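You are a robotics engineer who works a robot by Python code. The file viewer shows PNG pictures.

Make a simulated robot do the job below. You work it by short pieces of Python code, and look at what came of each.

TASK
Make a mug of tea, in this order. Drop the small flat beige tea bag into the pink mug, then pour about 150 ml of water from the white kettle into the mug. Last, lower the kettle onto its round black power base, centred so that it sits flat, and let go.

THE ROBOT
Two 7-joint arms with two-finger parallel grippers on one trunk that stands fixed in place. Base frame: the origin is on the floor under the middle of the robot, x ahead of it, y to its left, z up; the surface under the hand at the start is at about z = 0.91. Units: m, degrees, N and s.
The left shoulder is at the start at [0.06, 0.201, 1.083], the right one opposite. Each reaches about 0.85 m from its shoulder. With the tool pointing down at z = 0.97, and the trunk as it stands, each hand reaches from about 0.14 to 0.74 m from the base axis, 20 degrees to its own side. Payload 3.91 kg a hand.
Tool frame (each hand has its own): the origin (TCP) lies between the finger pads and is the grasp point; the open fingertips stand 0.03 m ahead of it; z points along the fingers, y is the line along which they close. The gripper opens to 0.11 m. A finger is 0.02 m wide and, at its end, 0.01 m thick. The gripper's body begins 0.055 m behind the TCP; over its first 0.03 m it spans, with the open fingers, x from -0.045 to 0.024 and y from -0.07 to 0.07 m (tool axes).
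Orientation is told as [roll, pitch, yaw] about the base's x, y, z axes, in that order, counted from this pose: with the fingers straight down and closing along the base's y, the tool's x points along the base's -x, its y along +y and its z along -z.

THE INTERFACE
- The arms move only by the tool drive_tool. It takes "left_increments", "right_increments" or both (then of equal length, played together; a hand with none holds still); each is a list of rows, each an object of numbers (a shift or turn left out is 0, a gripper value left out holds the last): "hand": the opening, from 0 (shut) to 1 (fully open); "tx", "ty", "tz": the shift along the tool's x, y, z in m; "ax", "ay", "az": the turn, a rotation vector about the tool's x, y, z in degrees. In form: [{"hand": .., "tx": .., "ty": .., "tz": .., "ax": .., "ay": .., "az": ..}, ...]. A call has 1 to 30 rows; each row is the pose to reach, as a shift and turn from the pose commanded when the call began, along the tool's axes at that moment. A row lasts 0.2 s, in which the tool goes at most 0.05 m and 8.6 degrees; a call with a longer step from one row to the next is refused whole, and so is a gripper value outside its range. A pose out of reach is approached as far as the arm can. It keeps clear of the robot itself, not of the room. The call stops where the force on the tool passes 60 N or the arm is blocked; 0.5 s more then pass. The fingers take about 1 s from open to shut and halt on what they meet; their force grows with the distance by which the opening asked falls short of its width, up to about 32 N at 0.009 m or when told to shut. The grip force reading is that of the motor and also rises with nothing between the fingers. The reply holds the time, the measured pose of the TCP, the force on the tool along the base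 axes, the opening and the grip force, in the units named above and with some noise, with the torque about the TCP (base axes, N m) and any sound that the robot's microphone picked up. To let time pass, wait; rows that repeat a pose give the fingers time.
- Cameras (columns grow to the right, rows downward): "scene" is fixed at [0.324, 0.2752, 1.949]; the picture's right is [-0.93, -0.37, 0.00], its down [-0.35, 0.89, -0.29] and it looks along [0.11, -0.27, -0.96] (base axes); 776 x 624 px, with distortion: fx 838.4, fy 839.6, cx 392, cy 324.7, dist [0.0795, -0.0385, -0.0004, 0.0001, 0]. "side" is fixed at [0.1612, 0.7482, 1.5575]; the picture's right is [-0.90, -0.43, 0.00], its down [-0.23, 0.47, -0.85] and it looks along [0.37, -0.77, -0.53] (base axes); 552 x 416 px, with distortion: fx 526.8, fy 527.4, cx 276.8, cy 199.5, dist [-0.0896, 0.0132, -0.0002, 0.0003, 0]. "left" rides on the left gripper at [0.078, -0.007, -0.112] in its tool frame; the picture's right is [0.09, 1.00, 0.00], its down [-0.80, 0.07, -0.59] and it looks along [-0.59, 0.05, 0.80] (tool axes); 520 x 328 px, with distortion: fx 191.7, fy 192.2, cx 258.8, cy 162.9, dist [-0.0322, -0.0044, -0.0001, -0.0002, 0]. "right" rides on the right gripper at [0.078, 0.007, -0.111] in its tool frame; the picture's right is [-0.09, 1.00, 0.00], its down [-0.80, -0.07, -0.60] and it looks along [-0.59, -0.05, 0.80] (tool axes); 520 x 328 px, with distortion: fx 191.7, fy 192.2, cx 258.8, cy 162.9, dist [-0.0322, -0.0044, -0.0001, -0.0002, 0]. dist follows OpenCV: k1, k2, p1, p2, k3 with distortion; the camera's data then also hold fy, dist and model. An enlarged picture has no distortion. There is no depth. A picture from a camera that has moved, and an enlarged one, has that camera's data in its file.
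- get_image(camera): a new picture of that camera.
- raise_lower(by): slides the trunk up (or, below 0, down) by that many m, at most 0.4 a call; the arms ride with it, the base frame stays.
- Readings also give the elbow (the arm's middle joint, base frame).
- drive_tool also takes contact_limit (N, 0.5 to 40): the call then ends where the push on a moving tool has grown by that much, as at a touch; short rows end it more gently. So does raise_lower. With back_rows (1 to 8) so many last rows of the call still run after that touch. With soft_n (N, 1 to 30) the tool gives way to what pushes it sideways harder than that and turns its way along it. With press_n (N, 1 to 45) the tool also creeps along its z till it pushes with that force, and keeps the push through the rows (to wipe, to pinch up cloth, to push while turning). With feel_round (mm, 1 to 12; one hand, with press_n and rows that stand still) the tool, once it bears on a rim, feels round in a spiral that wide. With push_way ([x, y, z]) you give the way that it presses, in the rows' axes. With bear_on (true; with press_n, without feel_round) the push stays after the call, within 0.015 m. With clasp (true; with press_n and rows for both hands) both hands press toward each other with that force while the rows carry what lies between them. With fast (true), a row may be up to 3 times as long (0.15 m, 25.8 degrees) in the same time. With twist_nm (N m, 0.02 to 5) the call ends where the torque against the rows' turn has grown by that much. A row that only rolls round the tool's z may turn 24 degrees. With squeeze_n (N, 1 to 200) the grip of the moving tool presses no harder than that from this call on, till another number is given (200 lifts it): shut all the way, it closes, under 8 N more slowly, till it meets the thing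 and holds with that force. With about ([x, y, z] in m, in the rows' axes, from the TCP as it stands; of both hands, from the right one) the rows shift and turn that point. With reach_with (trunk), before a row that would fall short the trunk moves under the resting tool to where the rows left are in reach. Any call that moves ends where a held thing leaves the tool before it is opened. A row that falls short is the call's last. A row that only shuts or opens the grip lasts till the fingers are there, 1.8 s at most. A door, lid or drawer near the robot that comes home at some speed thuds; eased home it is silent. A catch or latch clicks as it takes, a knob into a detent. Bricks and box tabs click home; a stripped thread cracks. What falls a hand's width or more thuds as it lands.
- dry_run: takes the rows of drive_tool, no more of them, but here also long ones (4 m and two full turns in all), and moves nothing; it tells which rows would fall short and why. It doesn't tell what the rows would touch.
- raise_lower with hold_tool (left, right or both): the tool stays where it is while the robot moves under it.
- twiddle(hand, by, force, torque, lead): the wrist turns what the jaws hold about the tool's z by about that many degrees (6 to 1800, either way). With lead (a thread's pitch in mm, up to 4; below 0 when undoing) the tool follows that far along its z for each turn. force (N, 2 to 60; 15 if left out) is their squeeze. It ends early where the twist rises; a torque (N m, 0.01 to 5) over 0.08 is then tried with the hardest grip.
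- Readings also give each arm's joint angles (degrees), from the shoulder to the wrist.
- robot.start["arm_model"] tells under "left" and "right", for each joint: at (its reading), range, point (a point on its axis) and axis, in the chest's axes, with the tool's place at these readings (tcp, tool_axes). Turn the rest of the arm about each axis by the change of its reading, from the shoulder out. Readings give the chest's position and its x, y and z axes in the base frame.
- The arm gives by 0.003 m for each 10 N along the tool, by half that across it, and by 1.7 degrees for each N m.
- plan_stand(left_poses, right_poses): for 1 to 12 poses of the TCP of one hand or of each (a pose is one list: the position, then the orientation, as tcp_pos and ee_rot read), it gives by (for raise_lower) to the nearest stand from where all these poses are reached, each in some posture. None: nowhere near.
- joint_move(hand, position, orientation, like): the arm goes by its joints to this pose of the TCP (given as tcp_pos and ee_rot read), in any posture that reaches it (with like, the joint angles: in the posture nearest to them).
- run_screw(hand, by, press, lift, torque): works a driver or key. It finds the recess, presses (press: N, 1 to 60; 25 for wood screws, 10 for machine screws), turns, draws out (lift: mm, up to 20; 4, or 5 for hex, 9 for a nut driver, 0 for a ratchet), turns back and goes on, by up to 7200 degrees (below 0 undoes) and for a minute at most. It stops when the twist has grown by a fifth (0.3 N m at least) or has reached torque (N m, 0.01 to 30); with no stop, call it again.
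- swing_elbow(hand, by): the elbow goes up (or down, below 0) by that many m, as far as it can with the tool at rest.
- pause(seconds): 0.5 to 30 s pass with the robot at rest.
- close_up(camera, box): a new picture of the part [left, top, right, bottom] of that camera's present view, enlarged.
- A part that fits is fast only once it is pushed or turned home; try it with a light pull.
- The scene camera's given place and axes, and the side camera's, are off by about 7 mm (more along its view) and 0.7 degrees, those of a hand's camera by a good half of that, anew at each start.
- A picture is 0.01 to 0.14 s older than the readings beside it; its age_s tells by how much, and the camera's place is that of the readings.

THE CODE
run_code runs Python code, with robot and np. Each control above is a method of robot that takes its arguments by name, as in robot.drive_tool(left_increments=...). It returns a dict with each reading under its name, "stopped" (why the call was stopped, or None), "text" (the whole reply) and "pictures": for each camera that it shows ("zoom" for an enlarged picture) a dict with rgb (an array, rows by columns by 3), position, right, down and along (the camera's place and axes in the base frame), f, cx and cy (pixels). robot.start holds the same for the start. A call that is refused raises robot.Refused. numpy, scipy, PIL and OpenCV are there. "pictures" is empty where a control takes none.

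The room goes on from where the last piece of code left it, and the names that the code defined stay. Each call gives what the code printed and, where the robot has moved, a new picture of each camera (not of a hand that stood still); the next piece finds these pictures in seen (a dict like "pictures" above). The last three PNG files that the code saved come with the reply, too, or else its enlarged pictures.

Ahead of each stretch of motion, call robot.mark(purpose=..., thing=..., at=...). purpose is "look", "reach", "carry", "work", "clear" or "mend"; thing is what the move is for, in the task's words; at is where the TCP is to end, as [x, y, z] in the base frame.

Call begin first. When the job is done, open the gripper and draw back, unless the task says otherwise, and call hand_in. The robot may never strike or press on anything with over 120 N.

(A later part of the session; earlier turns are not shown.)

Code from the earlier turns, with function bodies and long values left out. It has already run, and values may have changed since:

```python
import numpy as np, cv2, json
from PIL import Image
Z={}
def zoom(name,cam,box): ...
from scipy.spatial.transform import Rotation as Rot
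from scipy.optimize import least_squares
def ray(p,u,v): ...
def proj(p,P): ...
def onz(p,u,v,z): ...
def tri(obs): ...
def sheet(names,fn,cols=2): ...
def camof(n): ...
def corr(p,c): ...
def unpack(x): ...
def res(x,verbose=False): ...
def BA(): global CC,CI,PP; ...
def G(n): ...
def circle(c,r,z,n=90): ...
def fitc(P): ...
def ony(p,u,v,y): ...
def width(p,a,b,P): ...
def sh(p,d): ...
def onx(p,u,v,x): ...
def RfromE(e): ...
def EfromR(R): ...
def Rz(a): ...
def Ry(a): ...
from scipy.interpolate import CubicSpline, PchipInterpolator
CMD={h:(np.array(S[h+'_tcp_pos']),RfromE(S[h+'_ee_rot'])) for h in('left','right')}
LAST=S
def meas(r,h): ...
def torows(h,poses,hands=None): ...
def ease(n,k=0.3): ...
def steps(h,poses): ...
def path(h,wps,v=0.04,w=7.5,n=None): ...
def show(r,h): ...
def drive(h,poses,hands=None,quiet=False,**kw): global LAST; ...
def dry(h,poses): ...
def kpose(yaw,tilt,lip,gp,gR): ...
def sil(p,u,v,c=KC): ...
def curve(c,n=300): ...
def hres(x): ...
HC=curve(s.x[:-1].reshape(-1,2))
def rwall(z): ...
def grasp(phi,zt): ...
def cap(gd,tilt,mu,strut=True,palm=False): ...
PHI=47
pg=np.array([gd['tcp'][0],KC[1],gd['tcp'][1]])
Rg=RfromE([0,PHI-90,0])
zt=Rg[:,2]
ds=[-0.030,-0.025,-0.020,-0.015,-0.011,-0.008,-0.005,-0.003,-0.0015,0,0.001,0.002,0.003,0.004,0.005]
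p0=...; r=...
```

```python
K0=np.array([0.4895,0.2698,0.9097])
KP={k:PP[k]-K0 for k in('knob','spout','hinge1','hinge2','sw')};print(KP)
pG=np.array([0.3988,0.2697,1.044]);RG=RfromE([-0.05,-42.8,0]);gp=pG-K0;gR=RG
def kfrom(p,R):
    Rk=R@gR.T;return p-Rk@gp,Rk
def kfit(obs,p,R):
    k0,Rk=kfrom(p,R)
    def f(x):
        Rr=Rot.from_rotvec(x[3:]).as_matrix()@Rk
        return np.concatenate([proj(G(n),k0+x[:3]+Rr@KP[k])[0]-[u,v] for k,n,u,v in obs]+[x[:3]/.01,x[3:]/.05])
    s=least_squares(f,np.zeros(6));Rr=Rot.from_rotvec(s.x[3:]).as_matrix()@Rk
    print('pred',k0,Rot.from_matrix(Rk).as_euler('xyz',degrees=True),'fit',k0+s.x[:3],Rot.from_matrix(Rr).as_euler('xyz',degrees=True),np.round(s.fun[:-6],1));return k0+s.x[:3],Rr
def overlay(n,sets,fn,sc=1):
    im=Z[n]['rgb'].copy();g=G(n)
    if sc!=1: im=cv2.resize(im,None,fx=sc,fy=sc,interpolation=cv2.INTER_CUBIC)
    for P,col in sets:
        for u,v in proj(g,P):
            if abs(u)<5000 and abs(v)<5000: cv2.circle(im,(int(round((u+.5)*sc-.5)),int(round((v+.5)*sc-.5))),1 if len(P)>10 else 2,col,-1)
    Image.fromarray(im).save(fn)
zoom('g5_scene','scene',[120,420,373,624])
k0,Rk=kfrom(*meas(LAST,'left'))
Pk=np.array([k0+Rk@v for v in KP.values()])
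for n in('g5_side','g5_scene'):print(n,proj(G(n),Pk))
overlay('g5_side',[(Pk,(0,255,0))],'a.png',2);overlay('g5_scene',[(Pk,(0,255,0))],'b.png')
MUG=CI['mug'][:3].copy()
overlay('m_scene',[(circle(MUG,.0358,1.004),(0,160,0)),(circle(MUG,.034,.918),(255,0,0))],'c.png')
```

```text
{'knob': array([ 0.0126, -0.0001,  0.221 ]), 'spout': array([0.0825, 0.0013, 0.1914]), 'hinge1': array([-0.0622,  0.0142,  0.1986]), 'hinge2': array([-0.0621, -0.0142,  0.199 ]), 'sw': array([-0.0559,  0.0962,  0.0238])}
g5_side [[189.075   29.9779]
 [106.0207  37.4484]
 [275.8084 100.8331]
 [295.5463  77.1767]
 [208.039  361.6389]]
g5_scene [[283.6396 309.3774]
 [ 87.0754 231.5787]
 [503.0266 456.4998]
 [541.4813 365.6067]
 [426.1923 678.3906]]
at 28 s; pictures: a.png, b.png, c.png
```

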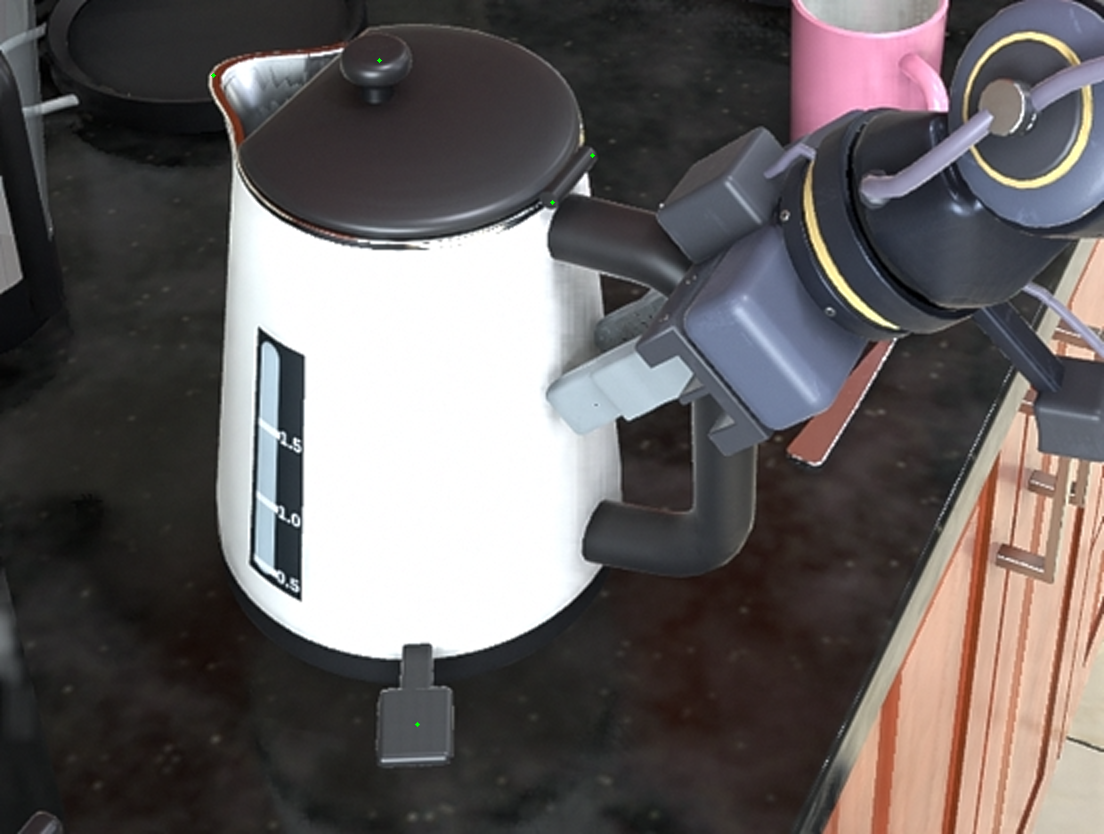

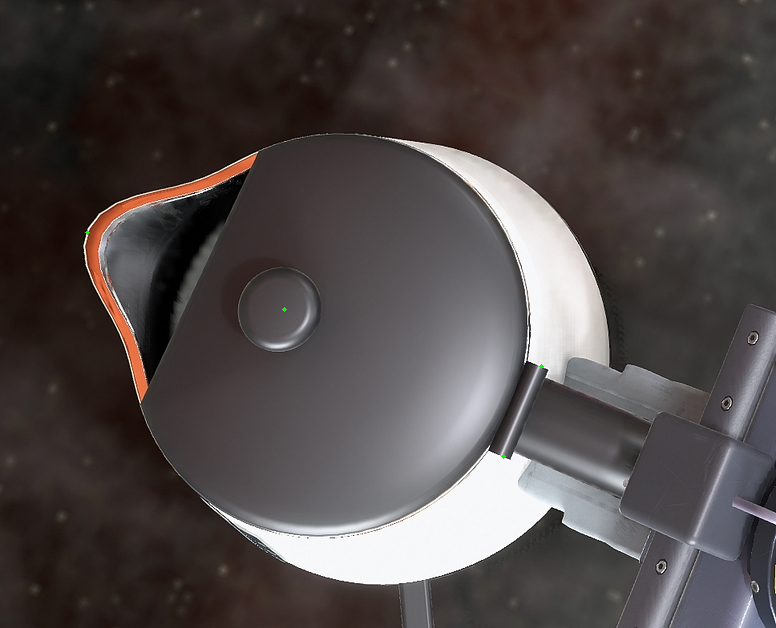

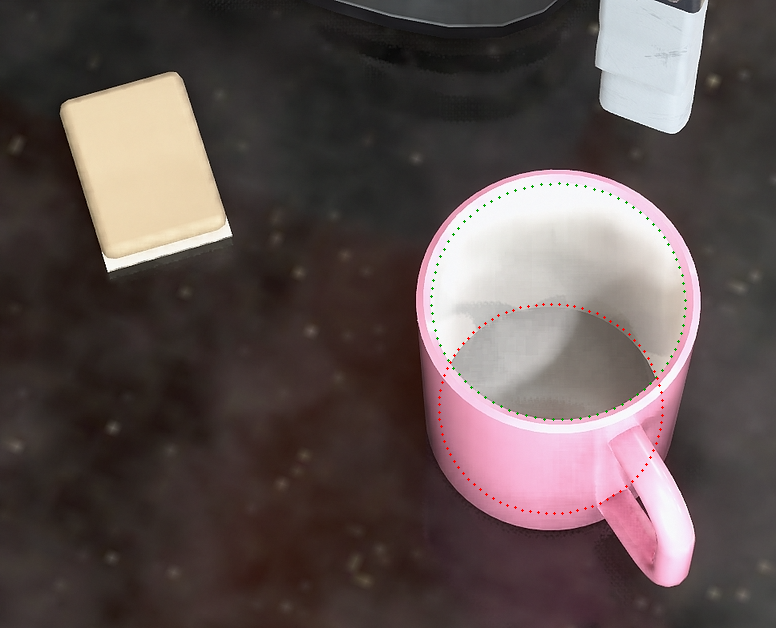

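```python
zoom('in_scene','scene',[110,450,240,555])
im=Z['in_scene']['rgb'].astype(float);Image.fromarray(np.clip(255*(im/255)**.5,0,255).astype(np.uint8)).save('a.png')
for u,v in [(195,255),(178,300),(170,240),(155,290)]:
    o,d=ray(G('g5_scene'),u,v);ts=np.linspace(.8,1.1,3000);Q=((o+ts[:,None]*d)-k0)@Rk
    e=np.hypot(Q[:,0],Q[:,1])-(rwall(Q[:,2]+.9097)-.003)
    print(u,v,[(round(z,3),round(float(e[np.abs(Q[:,2]-z).argmin()]),4)) for z in(.19,.15,.1,.05,.01)])
# kettle surface
A_,Z_=np.meshgrid(np.radians(np.arange(-180,180,3)),np.arange(0,.196,.003));A_=A_.ravel();Z_=Z_.ravel()
Rr_=np.minimum(rwall(Z_+.9097),.079)+.023*np.clip((Z_-.14)/.052,0,1)*np.exp(-(A_/.42)**2)
KS=np.c_[Rr_*np.cos(A_),Rr_*np.sin(A_),Z_]
hd=tri([(G('m_scene'),676,545),(G('m_side'),478,235),(G('e_right'),303,105)]);print('mug handle',hd)
hu=(hd[0]-MUG)[:2];hr=np.linalg.norm(hu);hu/=hr
MS=np.vstack([circle(MUG,.0405,z,120) for z in np.arange(.91,1.0065,.006)]+[np.array([[*(MUG[:2]+hu*r_+s_*np.array([-hu[1],hu[0]])),z] for r_ in np.arange(.04,hr+.009,.004) for z in np.arange(.92,.998,.004) for s_ in(-.006,.006)])])
from scipy.spatial import cKDTree
MT=cKDTree(MS);LIP=np.array([0.0825,0,0.1914])
def clear(yaw,tilt,lip):
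    Q=(KS-LIP)@(Rz(yaw)@Ry(tilt)).T+lip;return MT.query(Q)[0].min(),Q[:,2].min()-.91
for th in (0,20,30,40,45,50,55,60,65,70,75,80,85):
    for z in np.arange(1.0,1.25,.001):
        c=clear(-90,th,np.array([MUG[0],MUG[1]+.012,z]))
        if c[0]>.008 and c[1]>.015: print(th,round(z,3),np.round(c,4));break
```

```text
195 255 [(0.19, -0.0076), (0.15, -0.0038), (0.1, 0.001), (0.05, 0.0057), (0.01, 0.0095)]
178 300 [(0.19, -0.0081), (0.15, -0.0044), (0.1, 0.0002), (0.05, 0.0049), (0.01, 0.0086)]
170 240 [(0.19, 0.0015), (0.15, 0.0057), (0.1, 0.011), (0.05, 0.0163), (0.01, 0.0206)]
155 290 [(0.19, -0.0005), (0.15, 0.0036), (0.1, 0.0087), (0.05, 0.0139), (0.01, 0.018)]
mug handle (array([ 0.3912, -0.0525,  0.9804]), array([0.0024, 0.0028, 0.0023]))
0 1.206 [0.0087 0.1046]
20 1.104 [0.0179 0.0153]
30 1.09 [0.03  0.016]
40 1.07 [0.0341 0.0156]
45 1.058 [0.0325 0.0151]
50 1.046 [0.0263 0.0157]
55 1.032 [0.0164 0.0151]
60 1.021 [0.0086 0.0183]
65 1.018 [0.0083 0.0303]
70 1.016 [0.0088 0.0438]
75 1.013 [0.0083 0.0568]
80 1.011 [0.0087 0.0712]
85 1.008 [0.0081 0.0848]
at 28 s; pictures: a.png
```

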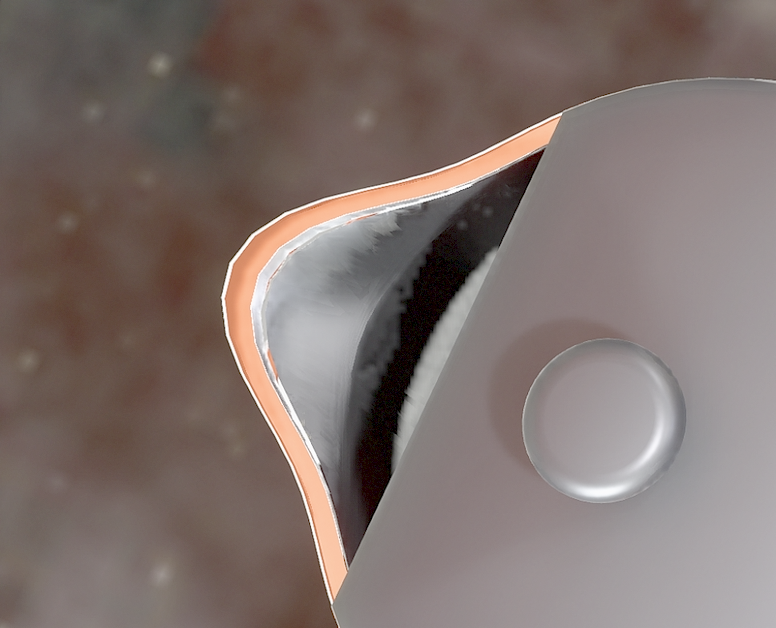

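```python
gl=corr(seen['left'],CC['left']) if 'left' in seen else corr(robot.get_image(camera='left')['pictures']['left'],CC['left'])
print('blender foot',[onz(gl,u,v,.91) for u,v in [(350,90),(400,63),(450,58),(478,72)]])
zl=PchipInterpolator([0,20,30,40,45,50,55,60,65,70,75,80,85,90],[1.14,1.122,1.105,1.08,1.066,1.053,1.04,1.031,1.027,1.024,1.022,1.02,1.018,1.017])
def pourpose(th): return kpose(-90,th,[MUG[0],MUG[1]+0.009,float(zl(th))],gp,gR)
k0c,Rkc=kfrom(*CMD['left']);mid=np.array([0,0,.1]);c_start=k0c+Rkc@mid
def kc(th):
    k,Rk_=kfrom(*pourpose(th));return k+Rk_@mid
print(c_start,kc(30),kc(45))
W=np.array([[*c_start,0,-3.2],[0.475,0.185,1.06,-42,-1],[0.452,0.085,1.066,-80,17],[*kc(35),-89,35],[*kc(45),-90,45]])
fW=PchipInterpolator([0,.36,.72,.90,1],W)
def fromW(x):
    Rk_=Rz(x[3])@Ry(x[4]);return x[:3]+Rk_@(gp-mid),Rk_@gR
P5=[fromW(x) for x in fW(np.clip(ease(30,.22),0,1))]
print(steps('left',P5))
for p,R in P5[::2]+[P5[-1]]:
    k,Rk_=kfrom(p,R);Q=KS@Rk_.T+k;print('tcp',p,'wrist',p-.205*R[:,2],'cam',p+R@[.078,0,-.112],'clr',round(MT.query(Q)[0].min(),3),round(Q[:,2].min()-.91,3))
dry('left',P5);dry('left',P5[1::2]+[pourpose(t) for t in range(50,86,5)])
```

```text
blender foot [array([0.5799, 0.4357, 0.91  ]), array([0.4955, 0.4654, 0.91  ]), array([0.472 , 0.5212, 0.91  ]), array([0.4886, 0.589 , 0.91  ])]
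[0.492  0.27   1.0493] [0.446  0.0287 1.0671] [0.446  0.0345 1.0597]
(np.float64(0.0218647627995591), np.float64(5.432026201810589))
tcp [0.3994 0.2698 1.0786] wrist [0.2519 0.271  1.221 ] cam [0.2646 0.2708 1.1003] clr 0.251 0.035
tcp [0.3985 0.2693 1.0796] wrist [0.2514 0.2786 1.222 ] cam [0.264  0.2777 1.1013] clr 0.245 0.036
tcp [0.3976 0.2678 1.0815] wrist [0.2526 0.293  1.2243] cam [0.2649 0.2908 1.1035] clr 0.233 0.038
tcp [0.398  0.2643 1.0846] wrist [0.2597 0.312  1.2283] cam [0.2707 0.3082 1.1074] clr 0.214 0.041
tcp [0.4006 0.2583 1.0881] wrist [0.2739 0.3284 1.2332] cam [0.283  0.3233 1.1123] clr 0.193 0.044
tcp [0.4051 0.2498 1.0915] wrist [0.2936 0.3389 1.2387] cam [0.3004 0.3334 1.1176] clr 0.171 0.048
tcp [0.4113 0.2384 1.0956] wrist [0.3188 0.3423 1.2462] cam [0.3226 0.3379 1.1249] clr 0.15 0.051
tcp [0.4193 0.223  1.1026] wrist [0.3512 0.3341 1.2608] cam [0.3506 0.335  1.1395] clr 0.13 0.049
tcp [0.4279 0.2025 1.1114] wrist [0.3845 0.311  1.2798] cam [0.3803 0.3212 1.1589] clr 0.112 0.045
tcp [0.4354 0.177  1.1205] wrist [0.4119 0.2742 1.2994] cam [0.4064 0.2962 1.1802] clr 0.093 0.04
tcp [0.4405 0.1457 1.1291] wrist [0.4301 0.2248 1.318 ] cam [0.4253 0.2601 1.2019] clr 0.07 0.035
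tcp [0.4437 0.104  1.1396] wrist [0.4415 0.1537 1.3385] cam [0.4388 0.2067 1.2293] clr 0.044 0.03
tcp [0.4452 0.0834 1.1473] wrist [0.4452 0.1045 1.3512] cam [0.4442 0.1725 1.2507] clr 0.037 0.028
tcp [0.4458 0.0769 1.1484] wrist [0.446  0.0794 1.3533] cam [0.4457 0.1563 1.2594] clr 0.036 0.025
tcp [0.4459 0.0746 1.1481] wrist [0.4461 0.0679 1.353 ] cam [0.446  0.1489 1.2626] clr 0.035 0.023
tcp [0.4459 0.0744 1.1481] wrist [0.4461 0.0665 1.3529] cam [0.446 0.148 1.263] clr 0.035 0.023
every row is in reach
every row is in reach
at 28 s; pictures: scene, side
```

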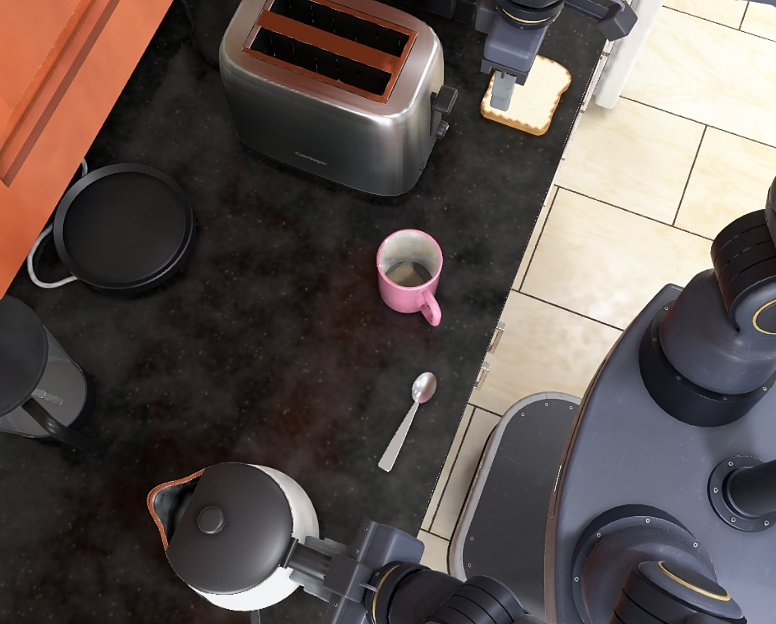

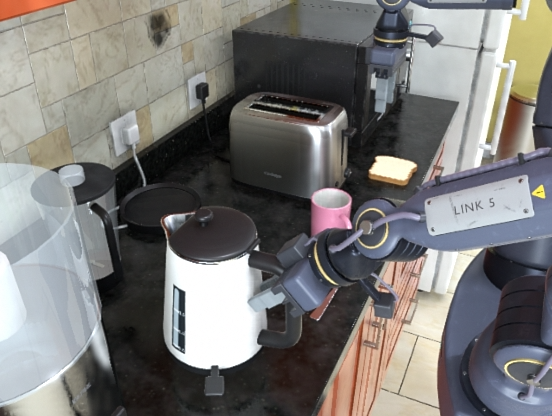

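```python
robot.mark(purpose='carry',thing='white kettle',at=list(map(float,P5[-1][0])))
r=drive('left',P5)
r=robot.pause(seconds=2);LAST=r;print(r['text'])
zoom('q1_right','right',[320,40,500,154]);zoom('q1_left','left',[160,0,380,139]);zoom('q1_side','side',[200,130,420,296])
k0,Rk=kfrom(*meas(LAST,'left'));Pk=np.array([k0+Rk@v for v in KP.values()]);print(Pk)
overlay('q1_right',[(Pk,(0,255,0)),(circle(MUG,.0358,1.004,40),(0,160,0))],'a.png',2);overlay('q1_side',[(Pk,(0,255,0))],'b.png');overlay('q1_left',[(Pk,(0,255,0))],'c.png')
```

```text
t 35.7 stopped None left [0.4442, 0.075, 1.1523] [0.3, 2.2, -89.7] F [-0.2, -0.2, -13.3] T [0.12, 0.02, 0.0] open 0.0236 31.6 q [-47.2, 26.4, -24.7, 82.8, -9.8, 81.8, -63.8] elbow [0.1623, 0.2017, 1.4036] chest [0.0023, -0.0, 1.0828]
t: 37.7
left_tcp_pos: [0.4452, 0.0742, 1.1527]
left_ee_rot: [-0.1, 2.3, -90.4]
left_ft_force: [0.0, -0.3, -13.2]
left_mean force: [0.14, 0.07, -12.93]
left_torque: [0.12, -0.02, -0.03]
left_opening: 0.0236
left_finger_force: 32.0
left_joint angles: [-46.8, 26.7, -24.5, 82.3, -9.6, 82.3, -64.5]
left_elbow: [0.1632, 0.2009, 1.4046]
right_tcp_pos: [0.4043, -0.2824, 1.1693]
right_ee_rot: [0.0, 0.1, -0.1]
right_ft_force: [0.1, 0.0, -0.5]
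right_mean force: [-0.02, 0.23, 0.09]
right_torque: [0.0, 0.04, 0.0]
right_opening: 0.0493
right_finger_force: 0.1
right_joint angles: [-20.4, 5.8, -17.6, 90.8, -18.4, 84.9, 4.7]
right_elbow: [0.0919, -0.3058, 1.4038]
trunk travel left (down, up): [-0.527, 0.063]
chest position: [0.0023, -0.0001, 1.0828]
chest axes: [[1.0, 0.0, -0.0022], [0.0, 1.0, 0.0004], [0.0022, -0.0004, 1.0]]
[[ 0.4442 -0.0601  1.1408]
 [ 0.4454 -0.0885  1.0703]
 [ 0.4591  0.0084  1.1779]
 [ 0.4307  0.0083  1.1781]
 [ 0.5418  0.1273  1.05  ]]
at 38 s; pictures: scene, left, side, a.png, b.png, c.png
```

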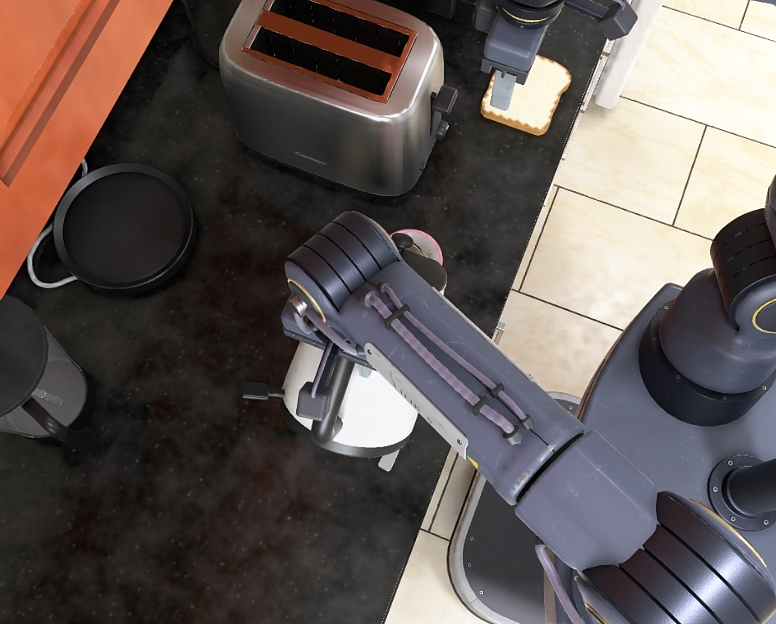

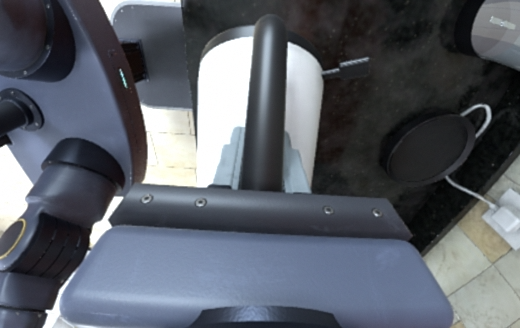

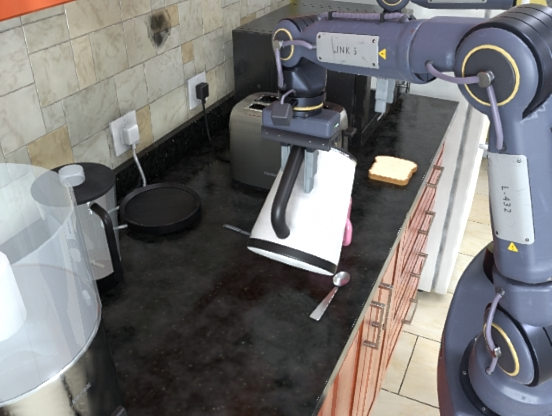

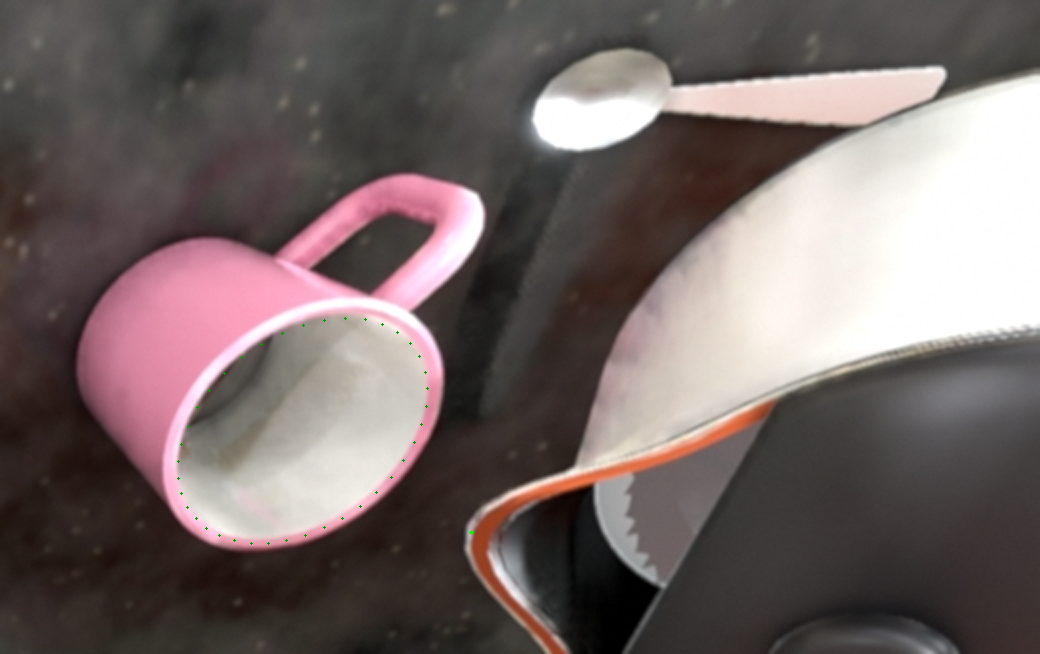

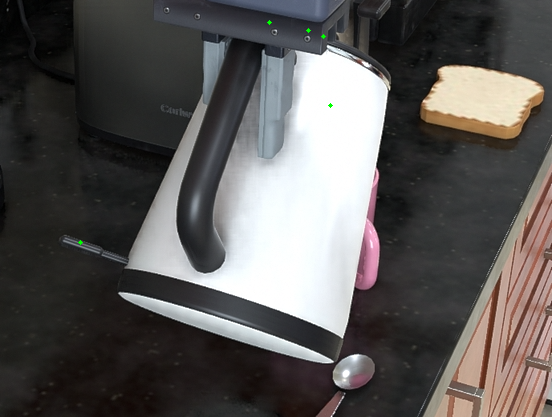

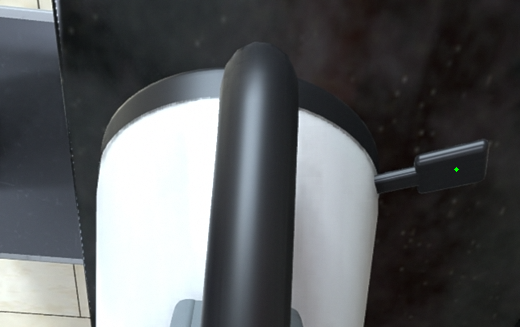

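```python
def wlevel(n,uvs,k0,Rk,wall=.003):
    o_=[]
    for u,v in uvs:
        o,d=ray(G(n),u,v);ts=np.linspace(.2,.6,4000);X=o+ts[:,None]*d;Q=(X-k0)@Rk
        e=np.hypot(Q[:,0],Q[:,1])-(rwall(Q[:,2]+.9097)-wall);ok=np.where((e[:-1]<0)&(e[1:]>=0)&(Q[1:,2]<.19))[0]
        if len(ok): print(X[ok[0]],Q[ok[0]]);o_.append(X[ok[0],2])
    return np.mean(o_)
zw=wlevel('q1_right',[(297,248),(302,267),(315,284),(329,293)],k0,Rk)
g=np.mgrid[-.081:.081:.0015,-.081:.081:.0015,.012:.193:.0015].reshape(3,-1).T
g=g+np.random.default_rng(0).uniform(-.00075,.00075,g.shape)
g=g[np.hypot(g[:,0],g[:,1])<np.minimum(rwall(g[:,2]+.9097),.079)-.003];dv=.15**3
print('level',zw,'vol',((g@Rk[2]+k0[2])<zw).sum()*dv)
for th in range(54,84,2):
    up=Ry(th)[2];print(th,int((g@up<np.array([.079,0,.1914])@up).sum()*dv),int((g@up<np.array([.057,0,.1914])@up).sum()*dv))
zoom('qb_left','left',[365,100,500,192]);zoom('qb_side','side',[110,170,212,247]);zoom('qb_scene','scene',[35,155,215,300])
for n,fn in [('qb_left','a.png'),('qb_side','b.png'),('qb_scene','c.png')]:
    Z[n]['rgb']=np.clip(255*(Z[n]['rgb']/255.)**.6,0,255).astype(np.uint8);overlay(n,[(circle(CI['basein'],CI['basein'][3],CI['basein'][2],40),(0,255,0))],fn,2 if n!='qb_scene' else 1.5)
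```

```text
[ 0.4773 -0.0069  1.0223] [0.0587 0.0327 0.0996]
[0.4937 0.0122 1.0172] [0.0488 0.0489 0.0823]
[0.5028 0.0268 1.0151] [0.0399 0.0579 0.0705]
level 1.0181932635983253 vol 493.86712499999993
54 1116 1531
56 1011 1435
58 909 1337
60 811 1239
62 717 1142
64 628 1047
66 544 955
68 465 865
70 391 778
72 322 694
74 258 613
76 200 536
78 148 462
80 102 390
82 64 324
at 38 s; pictures: a.png, b.png, c.png
```

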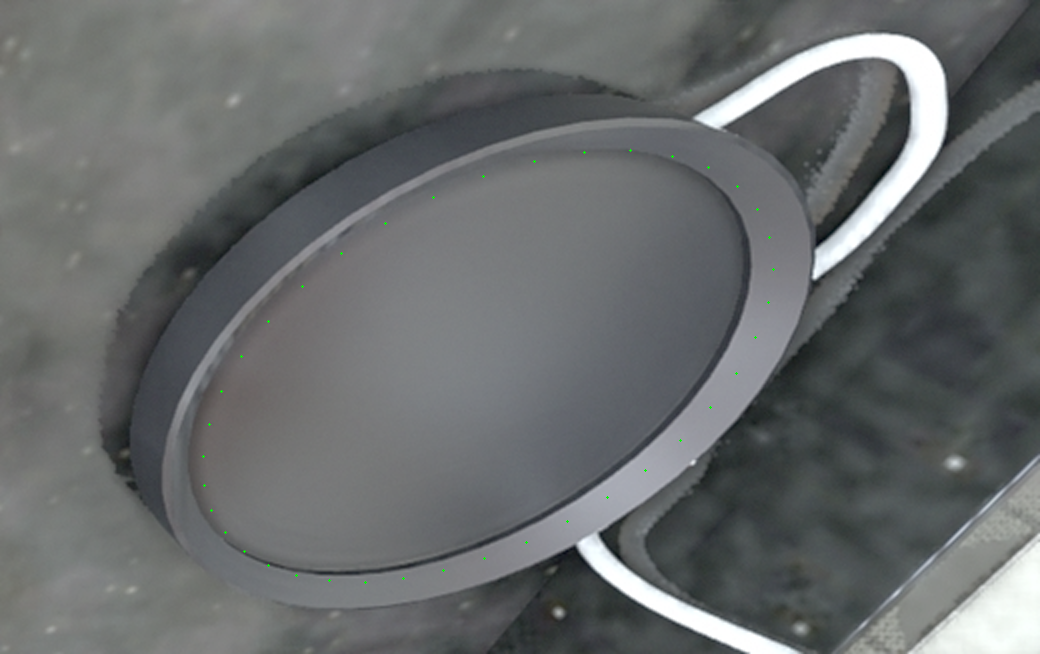

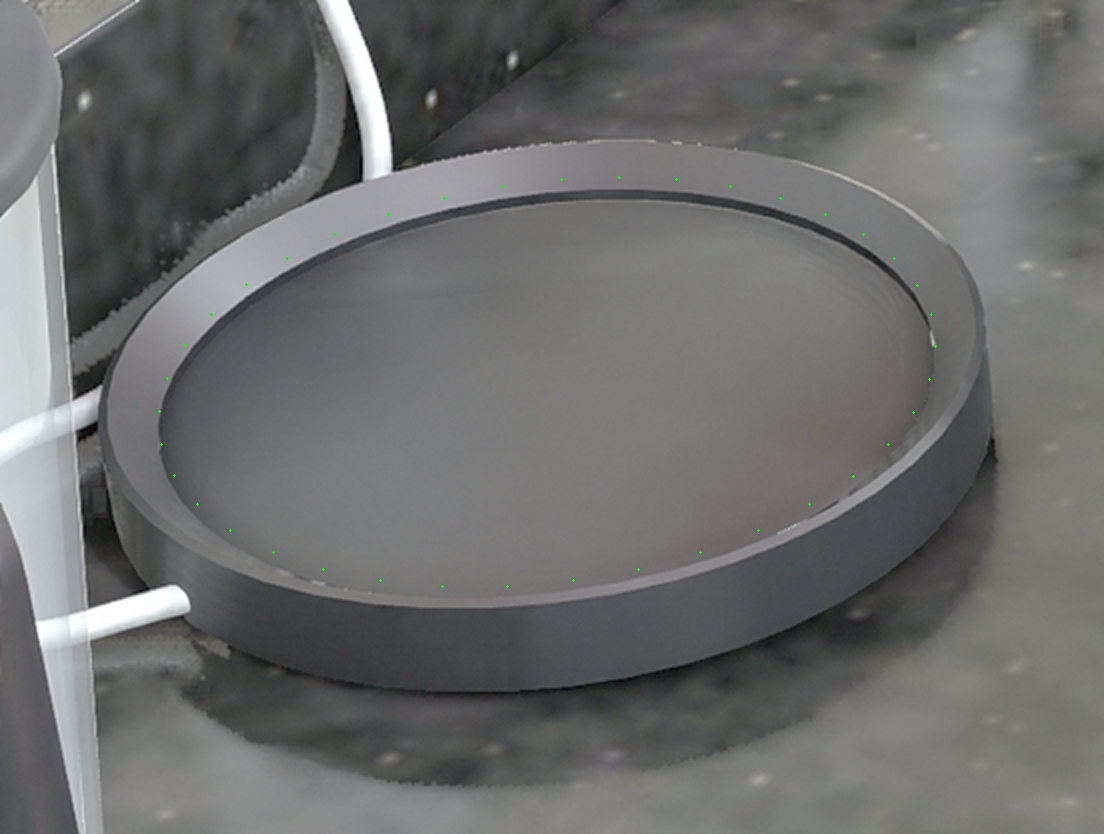

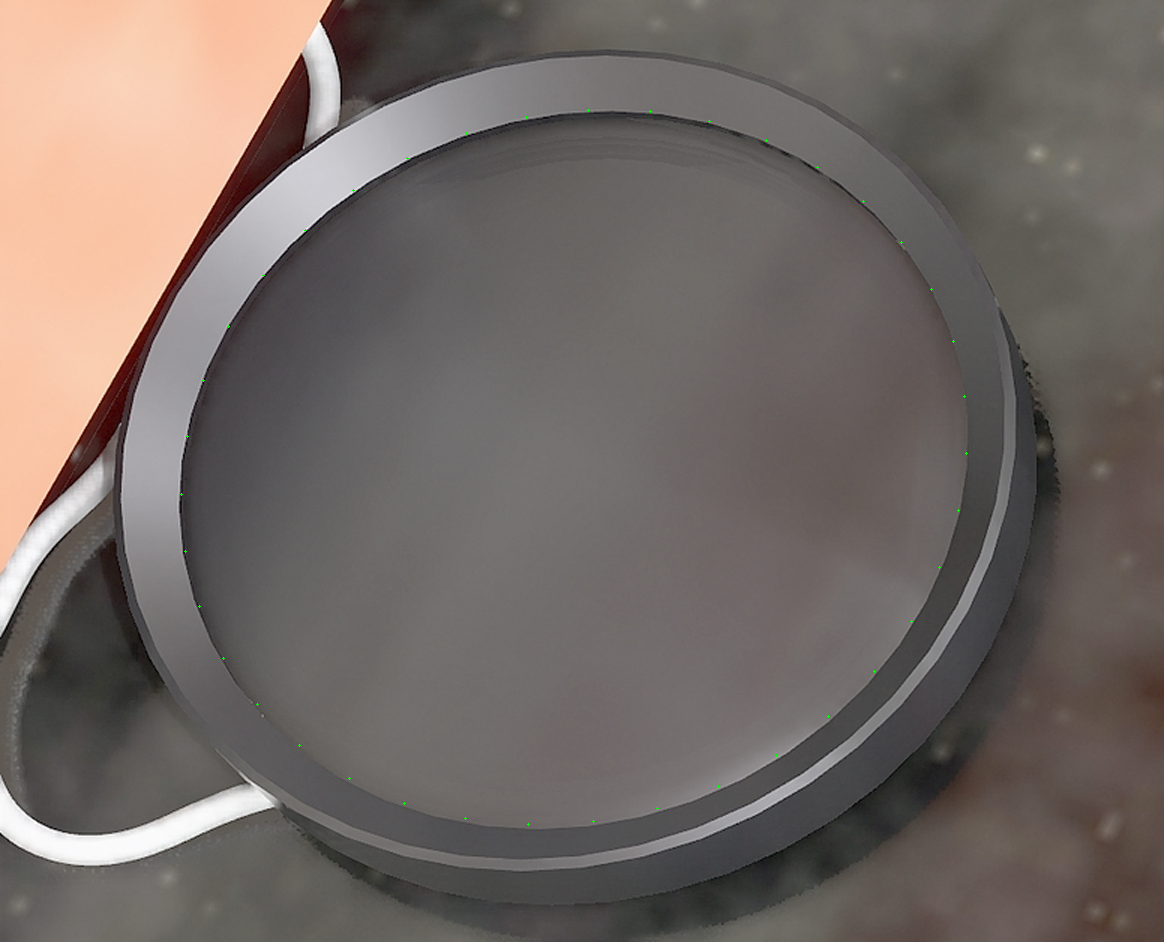

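```python
TH=45.
def tiltto(th,n,hold=0,quiet=True):
    global TH
    P=[pourpose(TH+(th-TH)*s) for s in (ease(n) if n>2 else np.arange(1,n+1)/n)];P+=[P[-1]]*hold
    r=drive('left',P,quiet=quiet);TH=th
    k0,Rk=kfrom(*meas(r,'left'))
    print('t',r['t'],r['stopped'],'th',th,'meas %.1f'%np.degrees(np.arccos(Rk[2,2])),'lip',k0+Rk@LIP,'F',r['left_ft_force'][2],r.get('left_mean force'),'T',r['left_torque'][0],'q6',r['left_joint angles'][5])
    return r
robot.mark(purpose='work',thing='pour water from the white kettle into the pink mug',at=list(map(float,pourpose(72)[0])))
r=tiltto(60,10,3)
zoom('q2_right','right',[325,55,465,143]);zoom('q2_left','left',[160,0,380,139])
k0,Rk=kfrom(*meas(LAST,'left'));Pk=np.array([k0+Rk@v for v in KP.values()])
overlay('q2_right',[(Pk,(0,255,0))],'a.png',2);overlay('q2_left',[(Pk,(0,255,0))],'b.png')
```

```text
t 41.1 None th 60 meas 60.1 lip [ 0.4436 -0.0891  1.0307] F -13.6 [-0.14, 0.0, -13.01] T 0.02 q6 90.8
at 41 s; pictures: scene, left, side, a.png, b.png
```

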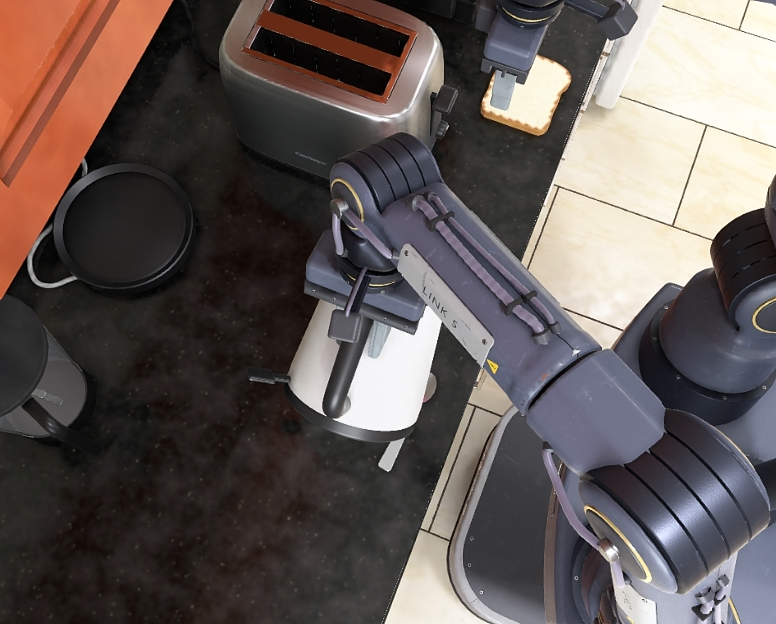

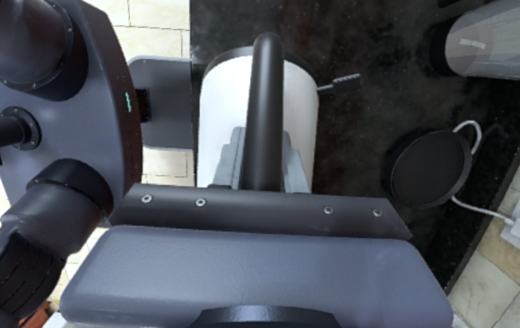

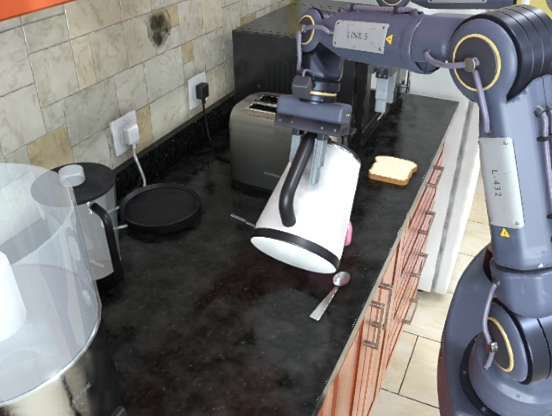

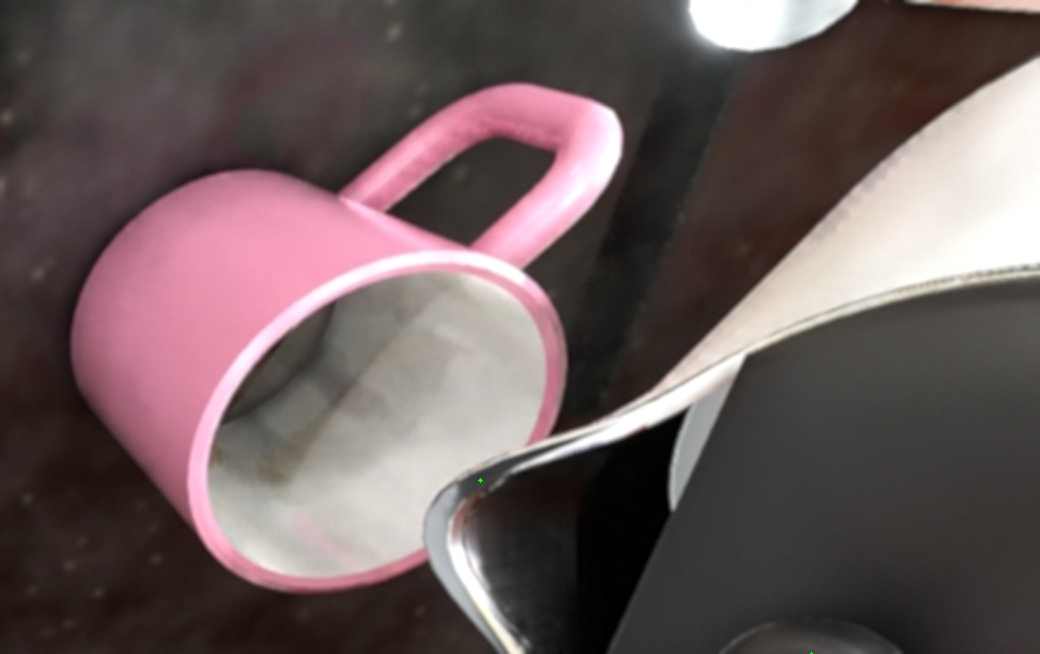

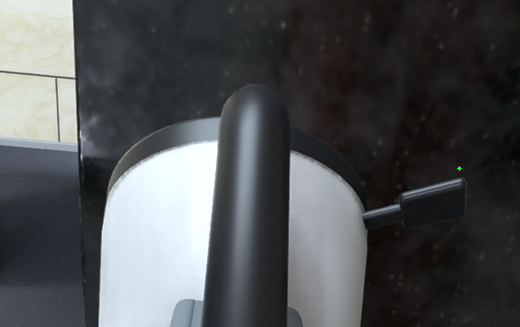

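```python
print(LAST['text'])
zoom('q3_right','right',[340,60,520,230]);zoom('q3_side','side',[215,110,435,276]);zoom('q3_scene','scene',[235,270,460,451]);zoom('q3_left','left',[160,0,380,139])
sheet(['q3_right','q3_left','q3_side'],'a.png');sheet(['q3_scene'],'b.png',1)
for n in ['q3_right','q3_left','q3_side','q3_scene']: print(n,proj(G(n),Pk).round(1).tolist())
```

```text
t: 41.1
left_tcp_pos: [0.4439, 0.0467, 1.1524]
left_ee_rot: [0.0, 17.3, -90.2]
left_ft_force: [0.7, 0.0, -13.6]
left_mean force: [-0.14, 0.0, -13.01]
left_torque: [0.02, 0.0, -0.01]
left_opening: 0.0236
left_finger_force: 32.2
left_joint angles: [-53.1, 35.4, -25.3, 76.0, -17.6, 90.8, -57.8]
left_elbow: [0.1793, 0.1479, 1.3947]
right_tcp_pos: [0.4043, -0.2827, 1.1692]
right_ee_rot: [0.0, 0.1, -0.1]
right_ft_force: [-0.4, -0.1, 0.3]
right_mean force: [-0.1, -0.18, 0.17]
right_torque: [0.05, 0.01, 0.0]
right_opening: 0.0493
right_finger_force: 0.1
right_joint angles: [-20.4, 5.8, -17.6, 90.8, -18.4, 84.9, 4.7]
right_elbow: [0.0919, -0.3058, 1.4038]
left joints allow a turn about the tool's z of: [130.0, -280.0]
trunk travel left (down, up): [-0.527, 0.063]
chest position: [0.0023, -0.0003, 1.0828]
chest axes: [[1.0, 0.0, -0.0022], [0.0, 1.0, 0.0007], [0.0022, -0.0007, 1.0]]
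a.png ['q3_right', 'q3_left', 'q3_side'] cell 600 500
b.png ['q3_scene'] cell 800 700
q3_right [[254.5, 166.9], [170.6, 122.8], [435.2, 235.0], [483.9, 190.7], [410.6, 222.5]]
q3_left [[217.3, 573.9], [220.3, 502.2], [265.0, 564.4], [186.6, 561.1], [458.7, 167.8]]
q3_side [[293.2, 118.4], [290.2, 199.5], [249.1, 79.1], [287.8, 86.6], [45.0, 269.5]]
q3_scene [[597.1, -106.4], [597.5, -41.7], [485.0, -32.7], [574.9, 0.4], [64.2, 395.3]]
at 41 s; pictures: a.png, b.png
```

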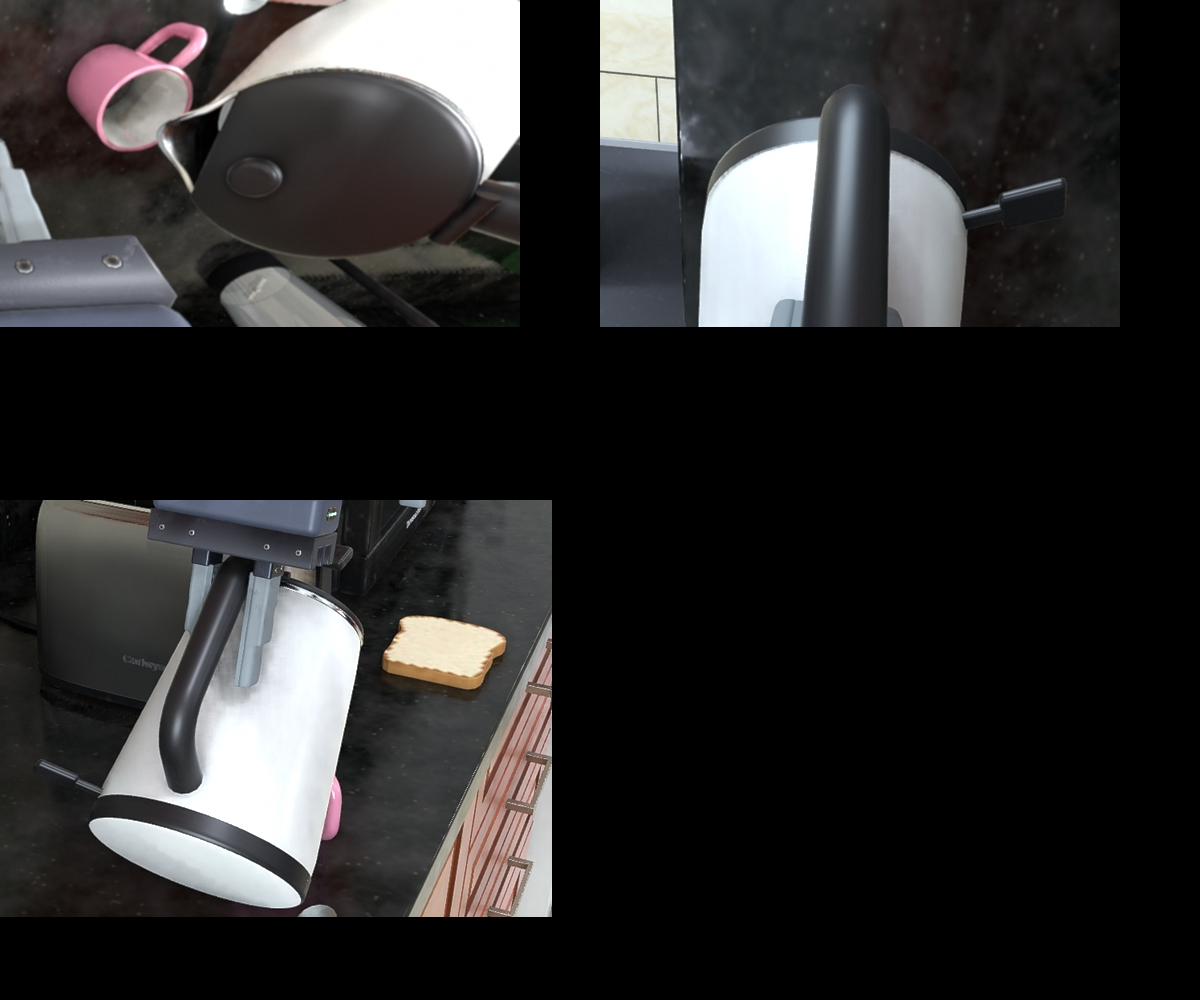

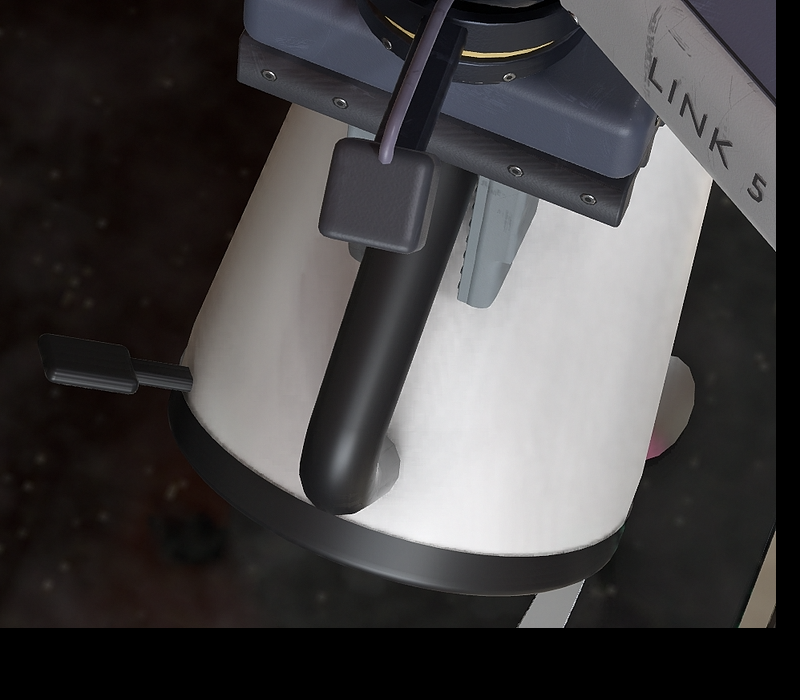

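```python
pL,RL=meas(LAST,'left')
k1,Rk1=kfit([('knob','q3_right',255,179),('spout','q2_right',214,271),('hinge1','q3_right',441,238),('hinge2','q3_right',488,194),('sw','q3_left',437,203),('sw','q3_side',58,269),('sw','q3_scene',87,359)],pL,RL)
print('lip',k1+Rk1@LIP);Q=KS@Rk1.T+k1;print('clear',MT.query(Q)[0].min(),Q[:,2].min()-.91)
ka,Ra=kfrom(pL,RL)
def pivot(ka,Ra,kb,Rb_,p,R):
    A=R.T@Rb_@Ra.T@R;t=R.T@(kb-p)-A@(R.T@(ka-p));M=(np.eye(3)-A)[np.ix_([0,2],[0,2])]
    return Rot.from_matrix(A).as_rotvec(degrees=True),np.linalg.solve(M,t[[0,2]])
print(pivot(ka,Ra,k1,Rk1,pL,RL))
HK=HC-K0;HK[:,1]=0
for k,Rr in[(ka,Ra),(k1,Rk1)]:
    Ht=(HK@Rr.T+k-pL)@RL;print('handle in tool',Ht[np.argmin(Ht[:,2])]);print(Ht[0:150:12][:,[0,2]].T)
zw=wlevel('q2_right',[(337,222),(334,242),(336,253)],k1,Rk1);print(zw,((g@Rk1[2]+k1[2])<zw).sum()*dv)
for yw in(-90,-105,-120,-135):
  for tm in (90,100,110,120):
    L=[kpose(-90+(yw+90)*s,60+(tm-60)*s,[MUG[0],MUG[1]+0.009+s*(tm-72)*.0026,1.03-s*(tm-72)*.0012],gp,gR) for s in(.25,.5,.75,1)]
    print(yw,tm,end=' ');dry('left',L)
```

```text
pred [0.4444 0.1179 1.0068] [  0.0958  60.1    -90.1318] fit [0.4469 0.0941 0.9947] [  3.2593  52.7247 -86.6806] [-2.2  1.2 -6.  -4.   1.9  2.4  2.2  0.2  4.   0.3 -1.9  2.2  0.8  2.2]
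lip [ 0.4477 -0.1082  1.0448]
clear 0.015126630980962166 0.0217953779632879
(array([-1.6509, -7.3144, -1.3616]), array([-0.0242, -0.044 ]))
handle in tool [-0.0072  0.0001 -0.0429]
[[-0.053  -0.0463 -0.0403 -0.0354 -0.0294 -0.0191 -0.0072  0.0017  0.008   0.0139  0.0199  0.0261  0.0326]
 [-0.0105 -0.0155 -0.0212 -0.0282 -0.0353 -0.0408 -0.0429 -0.0409 -0.036  -0.0304 -0.0246 -0.0185 -0.0123]]
handle in tool [-0.0113 -0.0027 -0.041 ]
[[-0.057  -0.0498 -0.0431 -0.0373 -0.0304 -0.0196 -0.0074  0.0011  0.0067  0.0118  0.017   0.0224  0.0281]
 [-0.0144 -0.0186 -0.0234 -0.0297 -0.0361 -0.0402 -0.0408 -0.0376 -0.032  -0.0257 -0.0191 -0.0123 -0.0053]]
[ 0.4515 -0.0311  1.0067] [0.0663 0.0035 0.1069]
[ 0.4619 -0.0275  1.0056] [0.0654 0.0139 0.1033]
[ 0.4686 -0.0226  1.0038] [0.0641 0.0206 0.0982]
1.0053809742583246 391.554
-90 90 every row is in reach
-90 100 every row is in reach
-90 110 every row is in reach
-90 120 left hand would fall short: row 4 (row 4: the arm would meet the other arm; short by 0.011 m and 7.0 degrees; the last pose is in reach with the trunk moved by 0.05 m; with reach_with the robot looks for a place from which the rows are in reach)
-105 90 every row is in reach
-105 100 every row is in reach
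-105 110 every row is in reach
-105 120 left hand would fall short: row 4 (row 4: the arm would meet the other arm; short by 0.01 m and 6.0 degrees; another posture of the arm reaches the last pose; with reach_with the robot looks for a place from which the rows are in reach)
-120 90 every row is in reach
-120 100 every row is in reach
-120 110 every row is in reach
-120 120 every row is in reach
-135 90 every row is in reach
-135 100 every row is in reach
-135 110 every row is in reach
-135 120 every row is in reach
at 41 s; pictures: scene, side
```

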